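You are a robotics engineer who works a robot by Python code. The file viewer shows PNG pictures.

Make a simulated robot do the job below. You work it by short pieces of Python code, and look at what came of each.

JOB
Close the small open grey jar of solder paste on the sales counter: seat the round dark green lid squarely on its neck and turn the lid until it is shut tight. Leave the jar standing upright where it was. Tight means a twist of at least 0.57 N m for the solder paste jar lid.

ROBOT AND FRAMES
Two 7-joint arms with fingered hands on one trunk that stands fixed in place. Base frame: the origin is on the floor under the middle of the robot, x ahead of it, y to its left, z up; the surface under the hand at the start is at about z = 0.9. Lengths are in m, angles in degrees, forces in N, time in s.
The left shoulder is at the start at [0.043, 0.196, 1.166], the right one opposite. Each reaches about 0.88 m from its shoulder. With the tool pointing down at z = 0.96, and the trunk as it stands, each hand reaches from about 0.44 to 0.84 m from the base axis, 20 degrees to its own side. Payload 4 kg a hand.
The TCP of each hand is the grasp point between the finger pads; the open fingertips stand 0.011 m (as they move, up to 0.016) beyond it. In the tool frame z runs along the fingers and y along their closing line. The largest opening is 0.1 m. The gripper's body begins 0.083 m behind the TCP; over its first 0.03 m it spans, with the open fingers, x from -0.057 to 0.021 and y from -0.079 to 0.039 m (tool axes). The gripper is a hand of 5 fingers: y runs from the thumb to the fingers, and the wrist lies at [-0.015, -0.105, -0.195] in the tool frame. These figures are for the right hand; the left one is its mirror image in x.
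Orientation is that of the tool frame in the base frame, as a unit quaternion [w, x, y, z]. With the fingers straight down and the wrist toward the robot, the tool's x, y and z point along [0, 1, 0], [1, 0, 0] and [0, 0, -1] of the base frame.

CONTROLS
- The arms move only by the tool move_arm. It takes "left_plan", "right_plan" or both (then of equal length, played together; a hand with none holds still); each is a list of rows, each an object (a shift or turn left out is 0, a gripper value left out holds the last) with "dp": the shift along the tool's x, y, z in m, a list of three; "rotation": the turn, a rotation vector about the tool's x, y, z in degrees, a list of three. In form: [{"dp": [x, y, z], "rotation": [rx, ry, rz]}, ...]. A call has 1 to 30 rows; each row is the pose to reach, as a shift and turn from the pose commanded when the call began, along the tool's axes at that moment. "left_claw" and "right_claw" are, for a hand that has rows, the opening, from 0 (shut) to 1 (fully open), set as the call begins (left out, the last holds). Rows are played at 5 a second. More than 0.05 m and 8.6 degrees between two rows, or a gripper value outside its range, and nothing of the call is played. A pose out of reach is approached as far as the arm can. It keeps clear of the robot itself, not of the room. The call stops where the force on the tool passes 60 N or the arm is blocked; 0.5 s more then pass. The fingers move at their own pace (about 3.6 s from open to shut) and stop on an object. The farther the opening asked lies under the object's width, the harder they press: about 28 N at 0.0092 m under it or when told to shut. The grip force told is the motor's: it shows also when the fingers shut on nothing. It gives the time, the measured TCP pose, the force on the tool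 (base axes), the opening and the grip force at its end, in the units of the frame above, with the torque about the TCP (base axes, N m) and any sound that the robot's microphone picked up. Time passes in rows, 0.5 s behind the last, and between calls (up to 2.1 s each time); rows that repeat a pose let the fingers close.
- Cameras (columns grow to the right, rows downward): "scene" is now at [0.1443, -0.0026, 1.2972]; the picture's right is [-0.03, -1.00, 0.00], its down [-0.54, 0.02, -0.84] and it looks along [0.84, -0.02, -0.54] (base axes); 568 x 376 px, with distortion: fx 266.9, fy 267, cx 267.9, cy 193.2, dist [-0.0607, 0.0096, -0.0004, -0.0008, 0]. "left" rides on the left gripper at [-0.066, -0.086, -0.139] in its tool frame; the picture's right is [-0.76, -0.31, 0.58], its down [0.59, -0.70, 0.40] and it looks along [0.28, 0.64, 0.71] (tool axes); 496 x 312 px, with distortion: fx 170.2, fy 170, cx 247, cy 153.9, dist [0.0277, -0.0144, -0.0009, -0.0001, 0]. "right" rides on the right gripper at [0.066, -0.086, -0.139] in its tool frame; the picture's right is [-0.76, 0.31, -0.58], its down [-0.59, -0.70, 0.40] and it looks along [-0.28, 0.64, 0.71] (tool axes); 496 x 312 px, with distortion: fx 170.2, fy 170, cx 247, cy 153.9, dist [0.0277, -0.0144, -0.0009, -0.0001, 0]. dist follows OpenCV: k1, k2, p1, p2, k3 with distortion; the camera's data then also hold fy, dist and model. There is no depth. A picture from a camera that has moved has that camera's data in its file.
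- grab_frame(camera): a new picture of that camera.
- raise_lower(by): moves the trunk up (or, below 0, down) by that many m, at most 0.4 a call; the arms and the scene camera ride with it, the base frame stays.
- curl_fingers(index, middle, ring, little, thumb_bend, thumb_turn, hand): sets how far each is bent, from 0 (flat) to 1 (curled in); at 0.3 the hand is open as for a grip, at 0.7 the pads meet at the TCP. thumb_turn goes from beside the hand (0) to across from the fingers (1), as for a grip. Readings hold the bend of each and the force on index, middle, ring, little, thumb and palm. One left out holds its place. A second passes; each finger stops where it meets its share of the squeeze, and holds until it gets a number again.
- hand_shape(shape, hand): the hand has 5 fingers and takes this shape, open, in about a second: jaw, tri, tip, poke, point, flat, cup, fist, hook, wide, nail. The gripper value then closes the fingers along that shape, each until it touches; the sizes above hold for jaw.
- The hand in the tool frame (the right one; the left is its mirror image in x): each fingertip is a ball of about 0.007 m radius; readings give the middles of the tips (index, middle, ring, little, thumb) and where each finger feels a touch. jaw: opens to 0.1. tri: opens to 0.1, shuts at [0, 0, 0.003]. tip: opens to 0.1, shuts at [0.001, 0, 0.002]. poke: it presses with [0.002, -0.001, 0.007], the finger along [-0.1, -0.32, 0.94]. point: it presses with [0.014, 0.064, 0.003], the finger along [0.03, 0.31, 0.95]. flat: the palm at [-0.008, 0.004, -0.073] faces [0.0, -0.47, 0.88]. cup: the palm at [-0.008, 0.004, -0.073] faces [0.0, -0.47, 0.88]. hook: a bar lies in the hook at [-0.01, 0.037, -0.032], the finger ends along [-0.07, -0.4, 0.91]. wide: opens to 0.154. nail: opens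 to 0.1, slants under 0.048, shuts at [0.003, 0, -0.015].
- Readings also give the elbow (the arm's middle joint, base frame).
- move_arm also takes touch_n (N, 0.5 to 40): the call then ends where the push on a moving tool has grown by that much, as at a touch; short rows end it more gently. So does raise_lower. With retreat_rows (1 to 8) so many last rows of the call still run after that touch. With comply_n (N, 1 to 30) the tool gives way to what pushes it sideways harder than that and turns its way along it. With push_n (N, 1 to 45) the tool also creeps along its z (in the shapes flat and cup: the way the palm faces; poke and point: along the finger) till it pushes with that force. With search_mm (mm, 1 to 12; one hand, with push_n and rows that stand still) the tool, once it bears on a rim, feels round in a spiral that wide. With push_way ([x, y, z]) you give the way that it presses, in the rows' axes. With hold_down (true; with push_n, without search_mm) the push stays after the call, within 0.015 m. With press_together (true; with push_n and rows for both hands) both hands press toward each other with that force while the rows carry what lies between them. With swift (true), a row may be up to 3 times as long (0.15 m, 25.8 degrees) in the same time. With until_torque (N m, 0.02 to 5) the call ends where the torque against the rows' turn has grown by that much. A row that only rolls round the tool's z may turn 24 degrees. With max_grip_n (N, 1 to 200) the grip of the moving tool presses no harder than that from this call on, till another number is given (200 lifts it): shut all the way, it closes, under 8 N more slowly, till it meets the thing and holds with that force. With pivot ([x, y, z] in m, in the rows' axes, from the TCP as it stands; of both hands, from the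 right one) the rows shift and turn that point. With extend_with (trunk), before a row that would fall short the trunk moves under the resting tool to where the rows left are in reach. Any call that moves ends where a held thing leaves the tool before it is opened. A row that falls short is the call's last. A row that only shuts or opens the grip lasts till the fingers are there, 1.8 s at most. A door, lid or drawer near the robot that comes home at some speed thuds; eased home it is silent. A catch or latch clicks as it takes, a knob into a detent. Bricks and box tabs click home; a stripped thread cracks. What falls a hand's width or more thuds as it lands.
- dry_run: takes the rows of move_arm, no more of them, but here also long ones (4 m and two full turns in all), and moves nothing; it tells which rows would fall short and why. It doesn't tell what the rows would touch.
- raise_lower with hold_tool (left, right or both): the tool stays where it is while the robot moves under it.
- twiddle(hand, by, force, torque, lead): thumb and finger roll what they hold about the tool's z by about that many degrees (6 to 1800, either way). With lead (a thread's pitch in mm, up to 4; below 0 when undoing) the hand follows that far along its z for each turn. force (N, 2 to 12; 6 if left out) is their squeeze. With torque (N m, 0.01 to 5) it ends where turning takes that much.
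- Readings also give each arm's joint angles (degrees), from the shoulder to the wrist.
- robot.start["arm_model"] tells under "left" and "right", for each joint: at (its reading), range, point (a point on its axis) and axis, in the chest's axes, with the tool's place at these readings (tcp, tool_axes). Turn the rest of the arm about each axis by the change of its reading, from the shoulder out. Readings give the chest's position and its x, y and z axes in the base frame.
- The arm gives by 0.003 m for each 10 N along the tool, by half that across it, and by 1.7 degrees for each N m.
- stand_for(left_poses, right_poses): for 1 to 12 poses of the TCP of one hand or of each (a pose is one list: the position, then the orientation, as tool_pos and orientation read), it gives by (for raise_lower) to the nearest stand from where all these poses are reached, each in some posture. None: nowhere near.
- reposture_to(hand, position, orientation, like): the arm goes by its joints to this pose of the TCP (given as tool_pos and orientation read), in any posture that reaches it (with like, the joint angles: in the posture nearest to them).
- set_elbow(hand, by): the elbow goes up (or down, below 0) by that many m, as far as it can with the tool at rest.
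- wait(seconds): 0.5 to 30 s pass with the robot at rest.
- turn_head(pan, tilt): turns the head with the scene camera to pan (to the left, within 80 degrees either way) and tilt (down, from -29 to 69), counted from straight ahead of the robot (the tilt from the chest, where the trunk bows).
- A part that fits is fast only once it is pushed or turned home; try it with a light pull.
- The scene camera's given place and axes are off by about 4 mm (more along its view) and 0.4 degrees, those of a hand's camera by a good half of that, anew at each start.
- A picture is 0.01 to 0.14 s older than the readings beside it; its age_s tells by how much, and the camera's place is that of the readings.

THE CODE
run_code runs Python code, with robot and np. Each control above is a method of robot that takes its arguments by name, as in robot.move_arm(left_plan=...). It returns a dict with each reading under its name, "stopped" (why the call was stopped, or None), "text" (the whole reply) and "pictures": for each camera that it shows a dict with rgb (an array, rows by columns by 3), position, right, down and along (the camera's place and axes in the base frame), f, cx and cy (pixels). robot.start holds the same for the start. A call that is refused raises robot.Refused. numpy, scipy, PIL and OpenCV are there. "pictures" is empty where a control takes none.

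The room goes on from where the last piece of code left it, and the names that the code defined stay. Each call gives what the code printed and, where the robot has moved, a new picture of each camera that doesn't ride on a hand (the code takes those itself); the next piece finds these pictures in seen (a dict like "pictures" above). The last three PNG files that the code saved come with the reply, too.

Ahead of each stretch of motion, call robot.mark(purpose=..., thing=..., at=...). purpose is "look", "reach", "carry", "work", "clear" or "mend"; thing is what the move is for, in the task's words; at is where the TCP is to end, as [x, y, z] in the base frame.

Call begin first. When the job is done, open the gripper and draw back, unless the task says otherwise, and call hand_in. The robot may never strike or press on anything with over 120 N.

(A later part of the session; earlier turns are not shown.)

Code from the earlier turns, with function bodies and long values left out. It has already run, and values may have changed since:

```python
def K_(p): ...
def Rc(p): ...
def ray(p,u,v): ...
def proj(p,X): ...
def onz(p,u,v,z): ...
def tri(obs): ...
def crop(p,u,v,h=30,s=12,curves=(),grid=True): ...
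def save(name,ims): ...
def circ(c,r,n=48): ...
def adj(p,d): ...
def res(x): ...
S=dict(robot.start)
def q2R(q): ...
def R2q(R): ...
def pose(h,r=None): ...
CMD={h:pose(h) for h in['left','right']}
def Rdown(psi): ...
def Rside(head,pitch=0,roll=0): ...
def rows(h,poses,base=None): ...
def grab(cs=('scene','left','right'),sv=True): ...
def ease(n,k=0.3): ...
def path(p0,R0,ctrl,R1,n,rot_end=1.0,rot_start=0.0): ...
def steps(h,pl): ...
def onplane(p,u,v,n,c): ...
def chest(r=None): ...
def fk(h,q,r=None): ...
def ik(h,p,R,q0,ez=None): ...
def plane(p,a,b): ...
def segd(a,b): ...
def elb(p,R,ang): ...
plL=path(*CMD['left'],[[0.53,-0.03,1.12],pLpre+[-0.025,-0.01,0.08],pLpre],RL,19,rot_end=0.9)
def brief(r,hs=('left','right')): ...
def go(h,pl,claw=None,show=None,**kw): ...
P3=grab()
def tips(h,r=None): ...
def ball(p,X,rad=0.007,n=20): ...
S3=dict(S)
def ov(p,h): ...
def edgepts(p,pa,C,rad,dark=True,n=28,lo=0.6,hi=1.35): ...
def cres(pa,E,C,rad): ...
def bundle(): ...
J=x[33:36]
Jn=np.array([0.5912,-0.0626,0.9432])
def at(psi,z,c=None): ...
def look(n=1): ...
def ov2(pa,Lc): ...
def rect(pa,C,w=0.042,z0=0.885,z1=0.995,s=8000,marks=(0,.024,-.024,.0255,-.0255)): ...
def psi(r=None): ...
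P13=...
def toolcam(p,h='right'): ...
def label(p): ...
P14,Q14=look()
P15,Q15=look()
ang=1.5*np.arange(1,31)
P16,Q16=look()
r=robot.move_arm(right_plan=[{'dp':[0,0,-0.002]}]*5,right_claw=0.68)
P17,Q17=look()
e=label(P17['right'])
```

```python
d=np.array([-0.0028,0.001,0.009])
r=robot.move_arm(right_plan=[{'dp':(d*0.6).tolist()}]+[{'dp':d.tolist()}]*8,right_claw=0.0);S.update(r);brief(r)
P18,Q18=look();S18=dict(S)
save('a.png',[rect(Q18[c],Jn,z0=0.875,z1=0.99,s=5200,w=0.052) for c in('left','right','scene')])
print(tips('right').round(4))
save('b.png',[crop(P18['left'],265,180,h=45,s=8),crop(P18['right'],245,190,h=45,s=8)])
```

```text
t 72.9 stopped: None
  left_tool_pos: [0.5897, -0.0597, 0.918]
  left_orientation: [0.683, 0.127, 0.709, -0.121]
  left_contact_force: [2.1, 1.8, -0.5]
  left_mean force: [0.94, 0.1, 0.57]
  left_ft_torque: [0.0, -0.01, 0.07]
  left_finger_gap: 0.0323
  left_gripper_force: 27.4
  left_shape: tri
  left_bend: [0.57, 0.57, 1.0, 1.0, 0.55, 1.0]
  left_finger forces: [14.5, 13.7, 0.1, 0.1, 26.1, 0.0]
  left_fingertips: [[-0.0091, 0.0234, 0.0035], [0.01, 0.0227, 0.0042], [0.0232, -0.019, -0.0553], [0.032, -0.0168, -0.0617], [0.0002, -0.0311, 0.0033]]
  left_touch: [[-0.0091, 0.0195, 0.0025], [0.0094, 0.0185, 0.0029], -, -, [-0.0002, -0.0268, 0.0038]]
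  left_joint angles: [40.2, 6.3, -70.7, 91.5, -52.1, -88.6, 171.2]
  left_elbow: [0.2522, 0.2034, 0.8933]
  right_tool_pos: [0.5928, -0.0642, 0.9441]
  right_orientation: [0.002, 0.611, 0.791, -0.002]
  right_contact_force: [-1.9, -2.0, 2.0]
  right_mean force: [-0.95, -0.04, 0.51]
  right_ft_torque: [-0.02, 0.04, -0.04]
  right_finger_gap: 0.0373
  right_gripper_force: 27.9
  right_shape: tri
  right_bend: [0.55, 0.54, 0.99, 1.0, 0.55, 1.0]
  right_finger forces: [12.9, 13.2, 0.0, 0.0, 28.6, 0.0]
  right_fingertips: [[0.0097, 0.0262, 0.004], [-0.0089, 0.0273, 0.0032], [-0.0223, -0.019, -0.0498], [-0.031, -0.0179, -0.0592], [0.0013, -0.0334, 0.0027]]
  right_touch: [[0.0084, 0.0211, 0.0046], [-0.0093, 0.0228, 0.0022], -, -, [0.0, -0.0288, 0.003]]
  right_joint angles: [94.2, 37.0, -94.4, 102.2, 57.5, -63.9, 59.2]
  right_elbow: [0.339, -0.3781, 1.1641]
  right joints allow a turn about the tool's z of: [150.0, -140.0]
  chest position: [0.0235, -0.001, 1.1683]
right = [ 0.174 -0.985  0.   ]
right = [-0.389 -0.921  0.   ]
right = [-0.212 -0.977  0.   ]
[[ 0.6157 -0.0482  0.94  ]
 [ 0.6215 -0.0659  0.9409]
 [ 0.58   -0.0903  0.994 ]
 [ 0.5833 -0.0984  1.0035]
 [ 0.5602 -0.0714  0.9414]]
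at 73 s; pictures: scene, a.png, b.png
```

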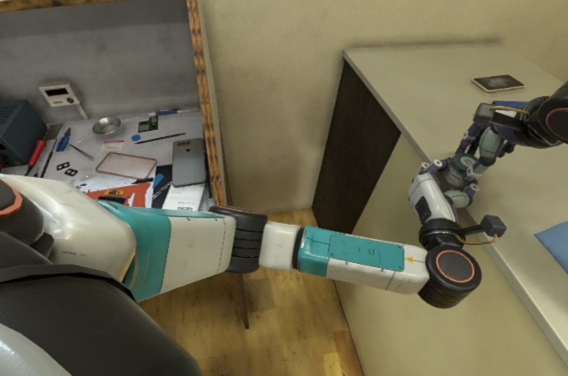

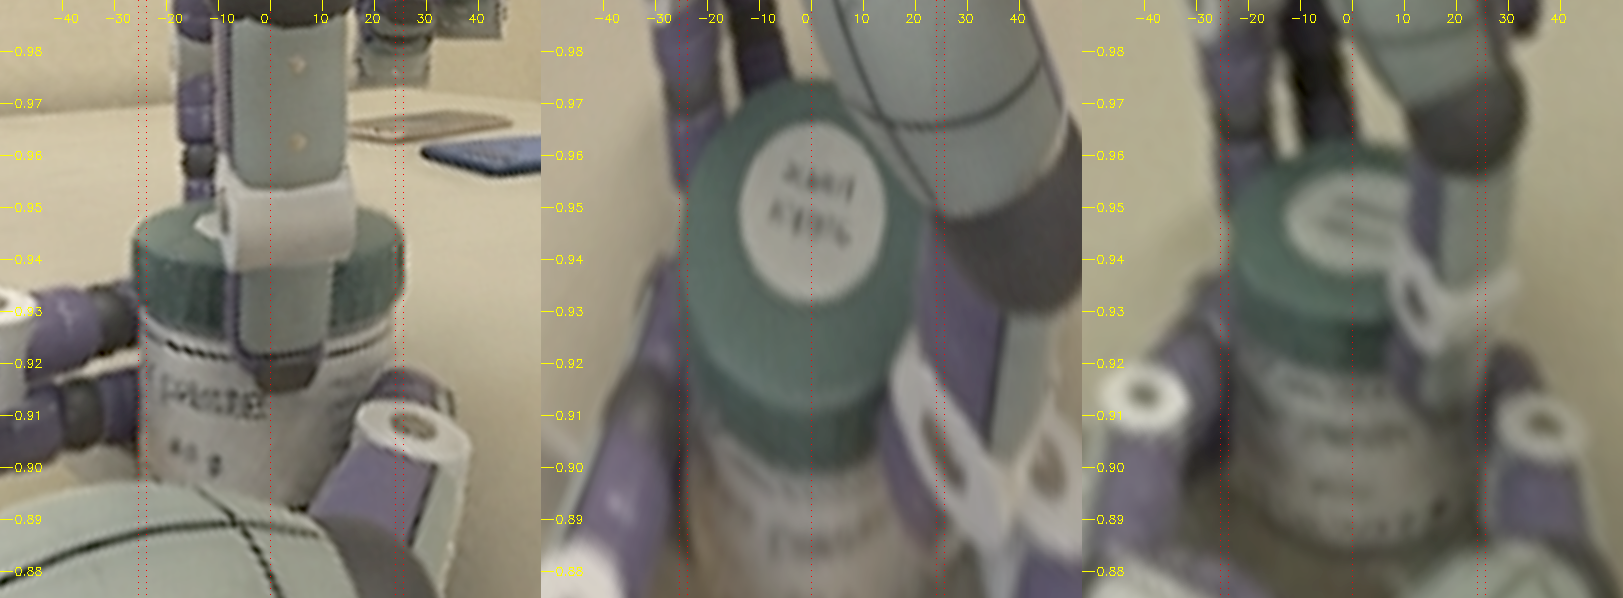

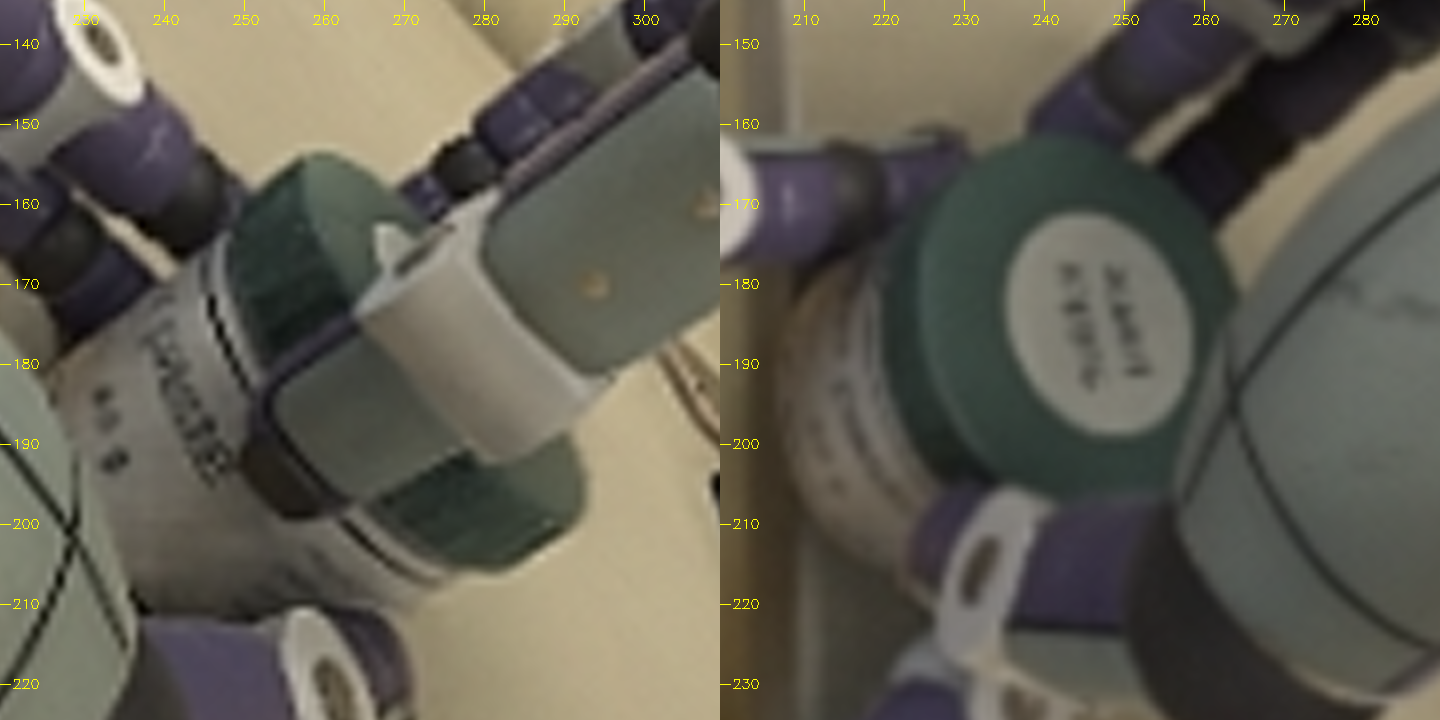

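```python
robot.mark(purpose='work',thing='dark green lid (screw it tight)',at=[float(v) for v in S['right_tool_pos']])
ang=np.r_[3,6,9,12,np.arange(13.5,30.1,1.5)]
r=robot.move_arm(right_plan=[{'rotation':[0,0,float(a)]} for a in ang],pivot=[0,-0.002,0],until_torque=0.8);S.update(r);brief(r)
print('psi',psi())
P19,Q19=look();S19=dict(S)
save('a.png',[rect(Q19[c],Jn,z0=0.875,z1=0.99,s=5200,w=0.052) for c in('left','right','scene')])
save('b.png',[crop(P19['left'],265,180,h=45,s=8),crop(P19['right'],245,190,h=45,s=8)])
```

```text
t 76.6 stopped: stopped in row 10 (right hand): the torque grew by the amount asked; the commanded pose is now the measured one
  left_tool_pos: [0.5914, -0.0607, 0.9176]
  left_orientation: [0.678, 0.144, 0.707, -0.137]
  left_contact_force: [1.2, 0.3, 0.1]
  left_ft_torque: [-0.01, 0.05, -0.74]
  left_finger_gap: 0.0342
  left_gripper_force: 28.0
  left_shape: tri
  left_bend: [0.56, 0.55, 1.0, 1.0, 0.55, 1.0]
  left_finger forces: [17.7, 13.7, 0.0, 0.0, 30.1, 0.0]
  left_fingertips: [[-0.0094, 0.0244, 0.0039], [0.0082, 0.025, 0.004], [0.0232, -0.019, -0.0553], [0.032, -0.0168, -0.0617], [-0.0013, -0.03, 0.0036]]
  left_touch: [[-0.0095, 0.0216, 0.0014], [0.0073, 0.0207, 0.0029], -, -, [-0.0006, -0.0267, 0.0032]]
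  left_joint angles: [40.3, 7.9, -70.8, 93.0, -51.0, -86.1, 171.0]
  left_elbow: [0.2521, 0.213, 0.8946]
  right_tool_pos: [0.5952, -0.0638, 0.9444]
  right_orientation: [-0.001, 0.72, 0.694, 0.0]
  right_contact_force: [-0.4, -0.8, -0.3]
  right_ft_torque: [-0.01, -0.04, 0.73]
  right_finger_gap: 0.0355
  right_gripper_force: 28.3
  right_shape: tri
  right_bend: [0.55, 0.54, 1.0, 1.0, 0.58, 0.99]
  right_finger forces: [17.6, 13.5, 0.0, 0.0, 28.1, 0.1]
  right_fingertips: [[0.0087, 0.0268, 0.0042], [-0.0085, 0.027, 0.0042], [-0.0229, -0.0186, -0.0553], [-0.0321, -0.0174, -0.0621], [0.0011, -0.0321, 0.0026]]
  right_touch: [[0.0079, 0.022, 0.0038], [-0.0071, 0.0231, 0.0035], -, -, [0.0013, -0.0283, 0.0039]]
  right_joint angles: [93.4, 33.3, -93.3, 102.1, 52.5, -75.6, 76.7]
  right_elbow: [0.3464, -0.3595, 1.1593]
  right joints allow a turn about the tool's z of: [130.0, -160.0]
  chest position: [0.0236, -0.001, 1.1683]
  stopped in row 10 (right hand): the torque grew by the amount asked; the commanded pose is now the measured one
psi -2.1067636958599163
right = [ 0.141 -0.99   0.   ]
right = [-0.637 -0.771  0.   ]
right = [-0.213 -0.977  0.   ]
at 77 s; pictures: scene, a.png, b.png
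```

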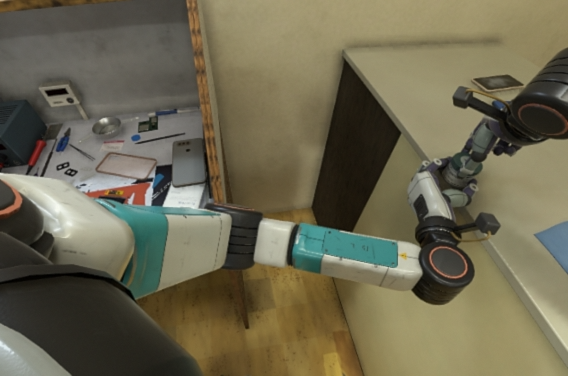

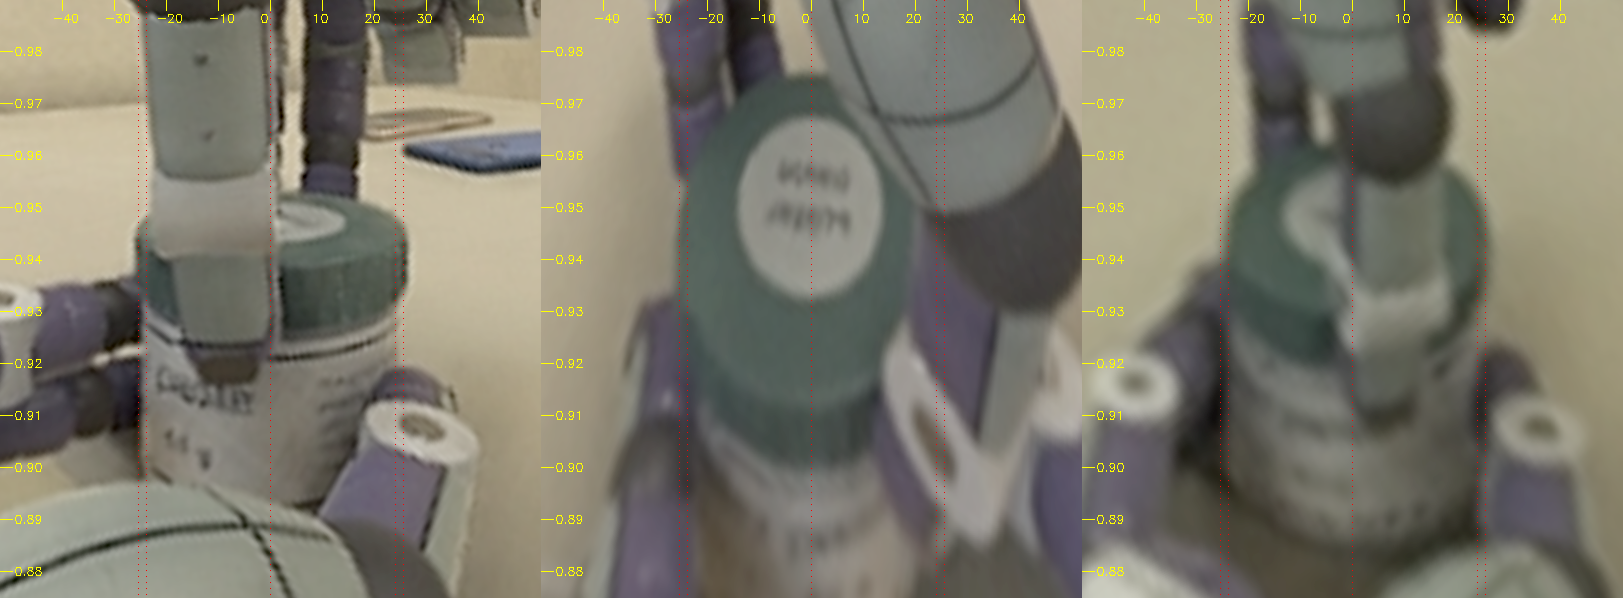

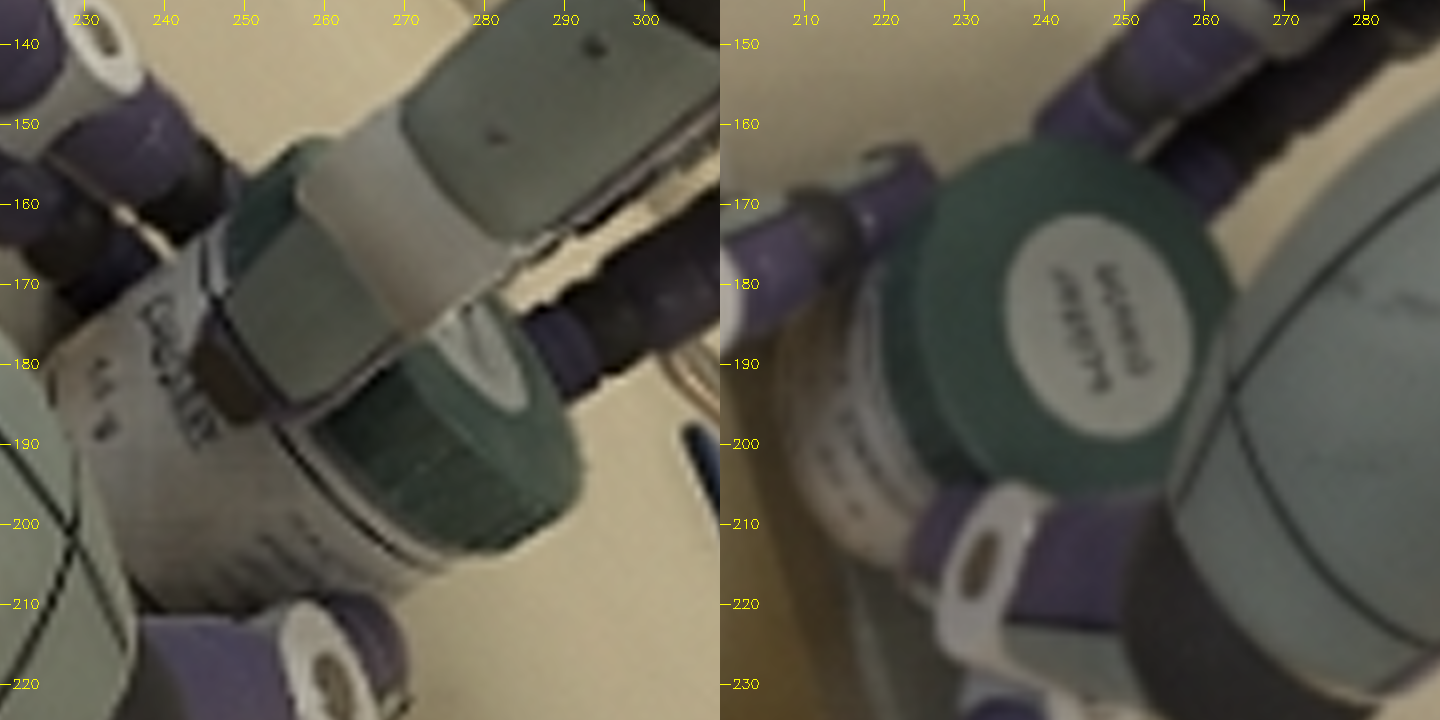

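```python
CMD['right']=pose('right');p0,R0=CMD['right']
pe=np.array([0.57,-0.22,1.09])
robot.mark(purpose='clear',thing='dark green lid',at=pe.tolist())
pl=[(p0,R0)]+path(p0,R0,[p0+[0,0,0.08],p0+[0,-0.03,0.14],pe],R0,11)
print(steps('right',pl))
r=go('right',pl,claw=0.72,show=('left','right'))
P20,Q20=look();S20=dict(S)
save('a.png',[rect(Q20[c],Jn,z0=0.86,z1=0.975,s=5200,w=0.052) for c in('left','right','scene')])
save('b.png',[crop(P13['left'],265,180,h=45,s=6),crop(P20['left'],265,180,h=45,s=6),crop(P20['right'],*proj(Q20['right'],Jn-[0,0,.02])[0],h=45,s=6)])
```

```text
(np.float64(0.03206097696326986), np.float64(2.431151032239126e-15))
t 80.5 stopped: None
  left_tool_pos: [0.5892, -0.0597, 0.9175]
  left_orientation: [0.68, 0.135, 0.708, -0.13]
  left_contact_force: [-0.7, -0.4, 1.9]
  left_ft_torque: [-0.03, -0.01, 0.02]
  left_finger_gap: 0.0323
  left_gripper_force: 27.8
  left_shape: tri
  left_bend: [0.58, 0.57, 1.0, 1.0, 0.55, 1.0]
  left_finger forces: [13.8, 13.8, 0.0, 0.0, 28.1, 0.1]
  left_fingertips: [[-0.0088, 0.0228, 0.0032], [0.008, 0.0227, 0.0041], [0.0232, -0.019, -0.0553], [0.032, -0.0168, -0.0617], [-0.0004, -0.0314, 0.003]]
  left_touch: [[-0.0089, 0.0192, 0.0024], [0.0071, 0.0187, 0.003], -, -, [-0.0004, -0.0271, 0.0039]]
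  left_joint angles: [40.1, 7.1, -70.7, 92.2, -51.7, -87.1, 171.1]
  left_elbow: [0.2497, 0.2123, 0.8936]
  right_tool_pos: [0.5665, -0.2206, 1.089]
  right_orientation: [0.0, 0.727, 0.686, 0.001]
  right_contact_force: [-0.4, -1.0, 0.4]
  right_ft_torque: [-0.01, -0.03, -0.02]
  right_finger_gap: 0.0732
  right_gripper_force: 0.0
  right_shape: tri
  right_bend: [0.41, 0.41, 0.94, 0.96, 0.4, 0.99]
  right_finger forces: [0.0, 0.0, 0.0, 0.0, 0.0, 0.0]
  right_fingertips: [[0.0096, 0.043, 0.0036], [-0.0084, 0.0435, 0.0042], [-0.0241, -0.0169, -0.0403], [-0.0324, -0.0153, -0.0486], [0.0007, -0.0444, 0.0031]]
  right_joint angles: [105.8, 55.8, -84.6, 108.7, 70.2, -81.1, 56.8]
  right_elbow: [0.2562, -0.464, 1.2139]
  right joints allow a turn about the tool's z of: [150.0, -140.0]
  chest position: [0.0242, -0.0007, 1.1694]
right = [ 0.165 -0.986  0.   ]
right = [ 0.623 -0.782  0.   ]
right = [-0.212 -0.977  0.   ]
at 80 s; pictures: scene, a.png, b.png
```

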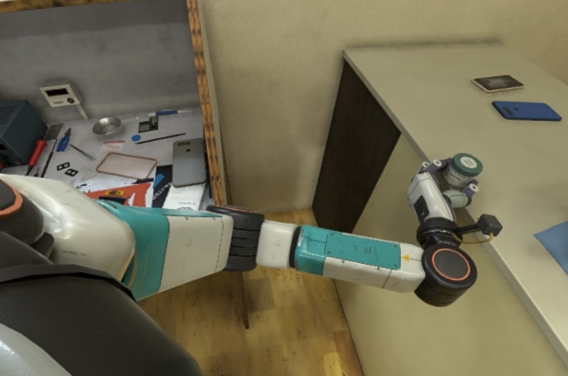

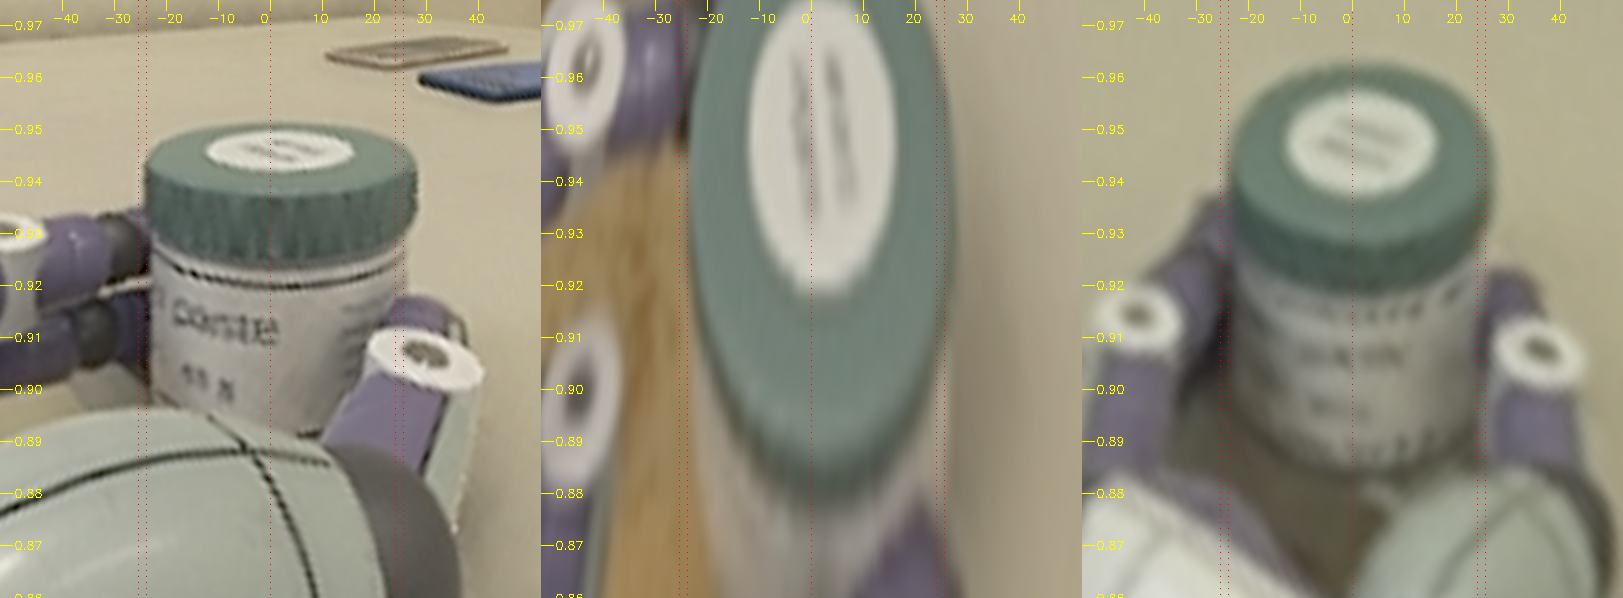

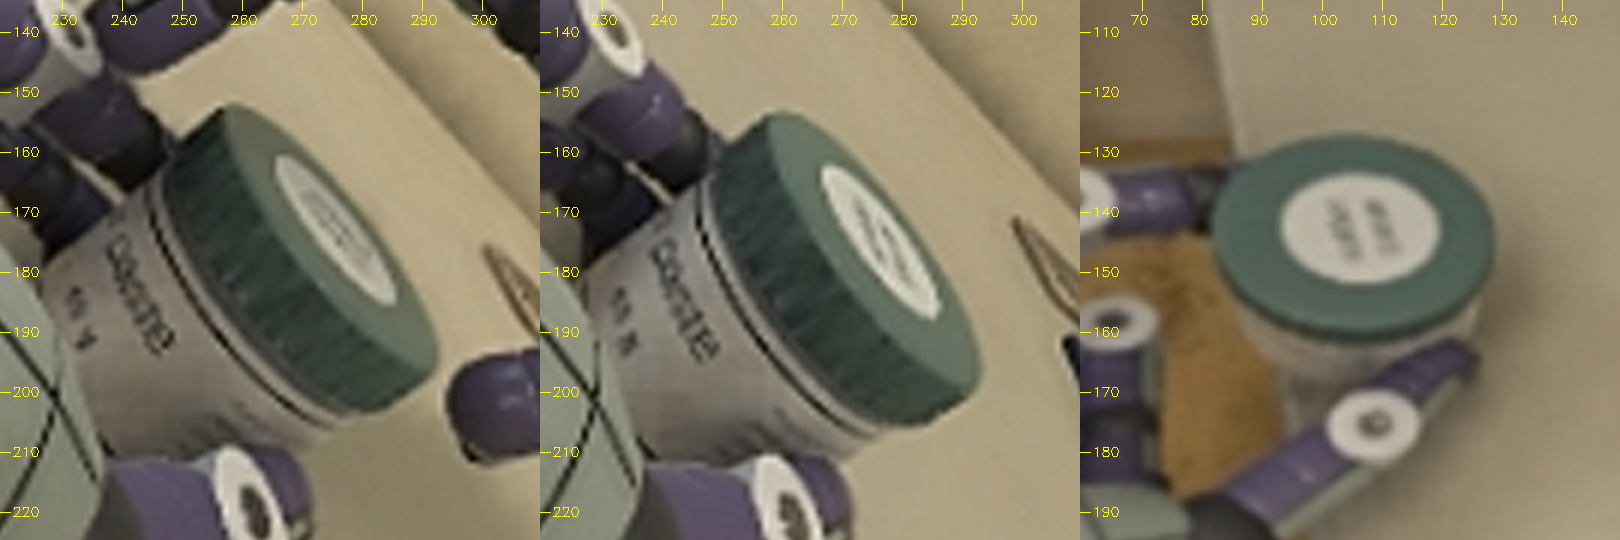

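```python
CMD['left']=pose('left');p0,R0=CMD['left']
pe=np.array([0.52,-0.035,1.05]);Re=plL[10][1]
pl=[(p0,R0)]*2+path(p0,R0,[p0-R0[:,2]*0.035-R0[:,1]*0.004+[0,0,0.015],p0-R0[:,2]*0.06+[0,0,0.05],pe],Re,13,rot_start=0.3)
print(steps('left',pl))
To=np.array(S3['left_fingertips'])
for p,R in pl:
    T=p+To@R.T;print(p.round(3),np.linalg.norm(T[:,:2]-[0.5915,-0.0645],axis=1).min().round(3),min(float(elb(p,R,a)[1]) for a in range(20,70,10)))
d=robot.dry_run(left_plan=rows('left',pl));print(d['text'])
```

```text
(np.float64(0.01926232581187979), np.float64(5.077921312136218))
[ 0.589 -0.06   0.918] 0.047 0.107
[ 0.589 -0.06   0.918] 0.047 0.107
[ 0.586 -0.059  0.919] 0.047 0.106
[ 0.581 -0.057  0.922] 0.048 0.104
[ 0.574 -0.055  0.927] 0.051 0.102
[ 0.566 -0.052  0.934] 0.055 0.099
[ 0.558 -0.049  0.943] 0.06 0.096
[ 0.55  -0.046  0.954] 0.063 0.092
[ 0.544 -0.044  0.966] 0.065 0.089
[ 0.538 -0.041  0.981] 0.067 0.088
[ 0.532 -0.039  0.997] 0.069 0.088
[ 0.527 -0.037  1.015] 0.07 0.089
[ 0.523 -0.036  1.032] 0.07 0.092
[ 0.521 -0.035  1.044] 0.07 0.095
[ 0.52  -0.035  1.05 ] 0.07 0.097
every row is in reach
left fingertips at the last pose, as now bent (base frame): [[0.542, -0.024, 1.06], [0.537, -0.016, 1.046], [0.464, -0.01, 1.055], [0.458, -0.001, 1.052], [0.503, -0.058, 1.042]]
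at 80 s; pictures: scene
```

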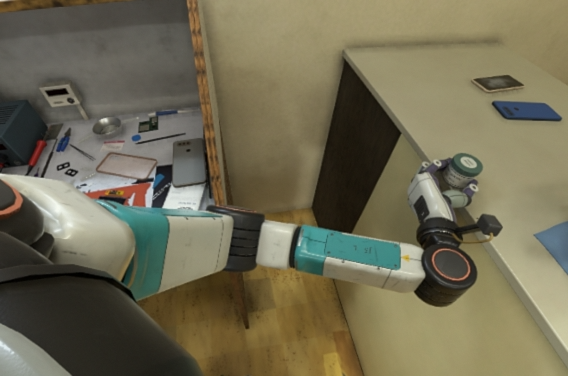

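```python
pe=np.array([0.545,-0.052,1.045]);Re=Rside(-18,5)
pl=[(p0,R0)]*2+path(p0,R0,[p0-R0[:,2]*0.03-R0[:,1]*0.005+[0,0,0.02],pe-[0,0,0.07],pe],Re,12,rot_start=0.1)
cl=[(np.linalg.norm((p+To@R.T)[:,:2]-[0.5915,-0.0645],axis=1).min().round(3),min(float(elb(p,R,a)[1]) for a in range(20,70,10))) for p,R in pl];print(np.array(cl).T)
d=robot.dry_run(left_plan=rows('left',pl))
if 'every row is in reach' in d['text'] and min(c[1] for c in cl)>=0.093:
    robot.mark(purpose='clear',thing='grey jar of solder paste',at=pe.tolist())
    r=go('left',pl,claw=0.85)
    P21,Q21=look()
    cj=[(circ([J[0],J[1],.9],.0247),(0,255,0))]
    save('a.png',[crop(Q21[c],*proj(Q21[c],Jn-[0,0,.02])[0],h=32,s=8,curves=cj) for c in('left','right','scene')])
    save('b.png',[P3['scene']['rgb'],P21['scene']['rgb']])
else: print(d['text'])
```

```text
[[0.047 0.047 0.047 0.049 0.052 0.054 0.056 0.059 0.061 0.062 0.064 0.064
  0.065 0.065]
 [0.107 0.107 0.106 0.105 0.104 0.103 0.104 0.105 0.107 0.11  0.114 0.118
  0.122 0.125]]
t 85.7 stopped: None
  left_tool_pos: [0.545, -0.0497, 1.0453]
  left_orientation: [0.667, 0.116, 0.728, -0.108]
  left_contact_force: [-0.3, -1.1, 1.2]
  left_ft_torque: [0.04, 0.0, 0.05]
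  left_finger_gap: 0.0793
  left_gripper_force: 0.1
  left_shape: tri
  left_bend: [0.37, 0.36, 0.94, 0.96, 0.36, 0.99]
  left_finger forces: [0.0, 0.1, 0.0, 0.1, 0.0, 0.0]
  left_fingertips: [[-0.0096, 0.0486, 0.0016], [0.0081, 0.0496, 0.0038], [0.0239, -0.0178, -0.0411], [0.0339, -0.016, -0.0499], [-0.0006, -0.0503, 0.0026]]
  left_joint angles: [41.9, 3.1, -63.0, 112.0, -50.8, -100.5, 146.2]
  left_elbow: [0.2641, 0.1869, 0.9033]
  left joints allow a turn about the tool's z of: [280.0, -60.0]
  chest position: [0.0248, 0.0005, 1.1683]
at 86 s; pictures: scene, a.png, b.png
```

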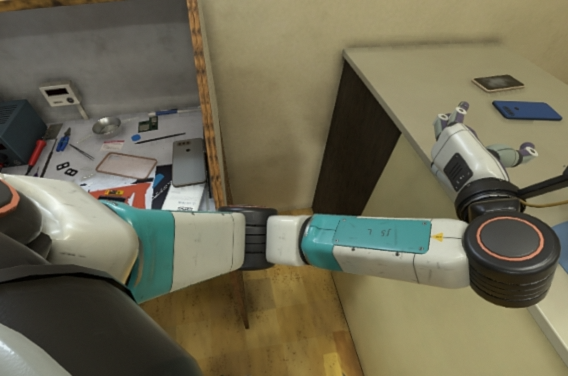

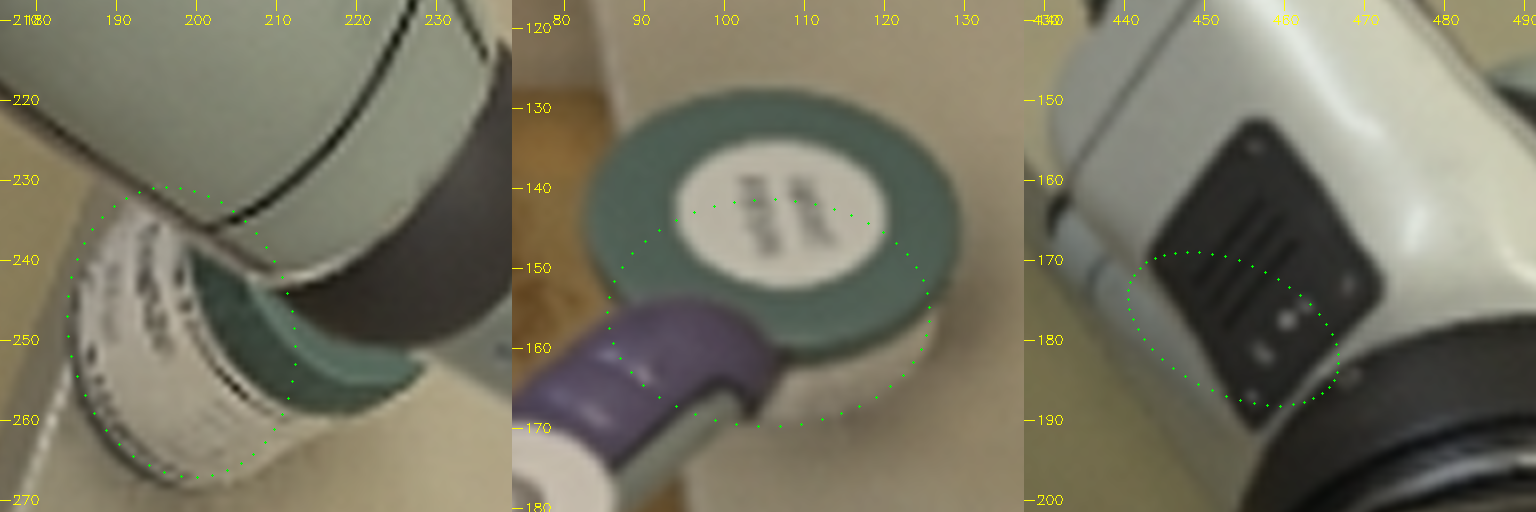

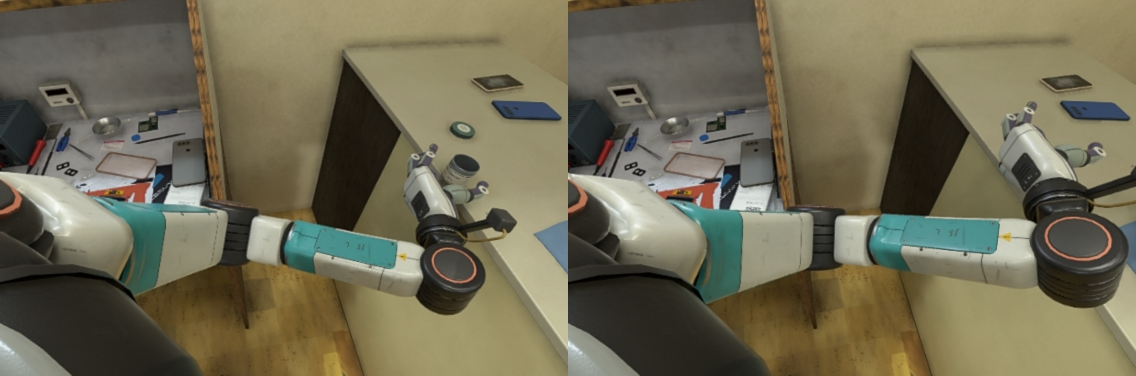

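Request:
hand_in()

```text
Handed in.
```

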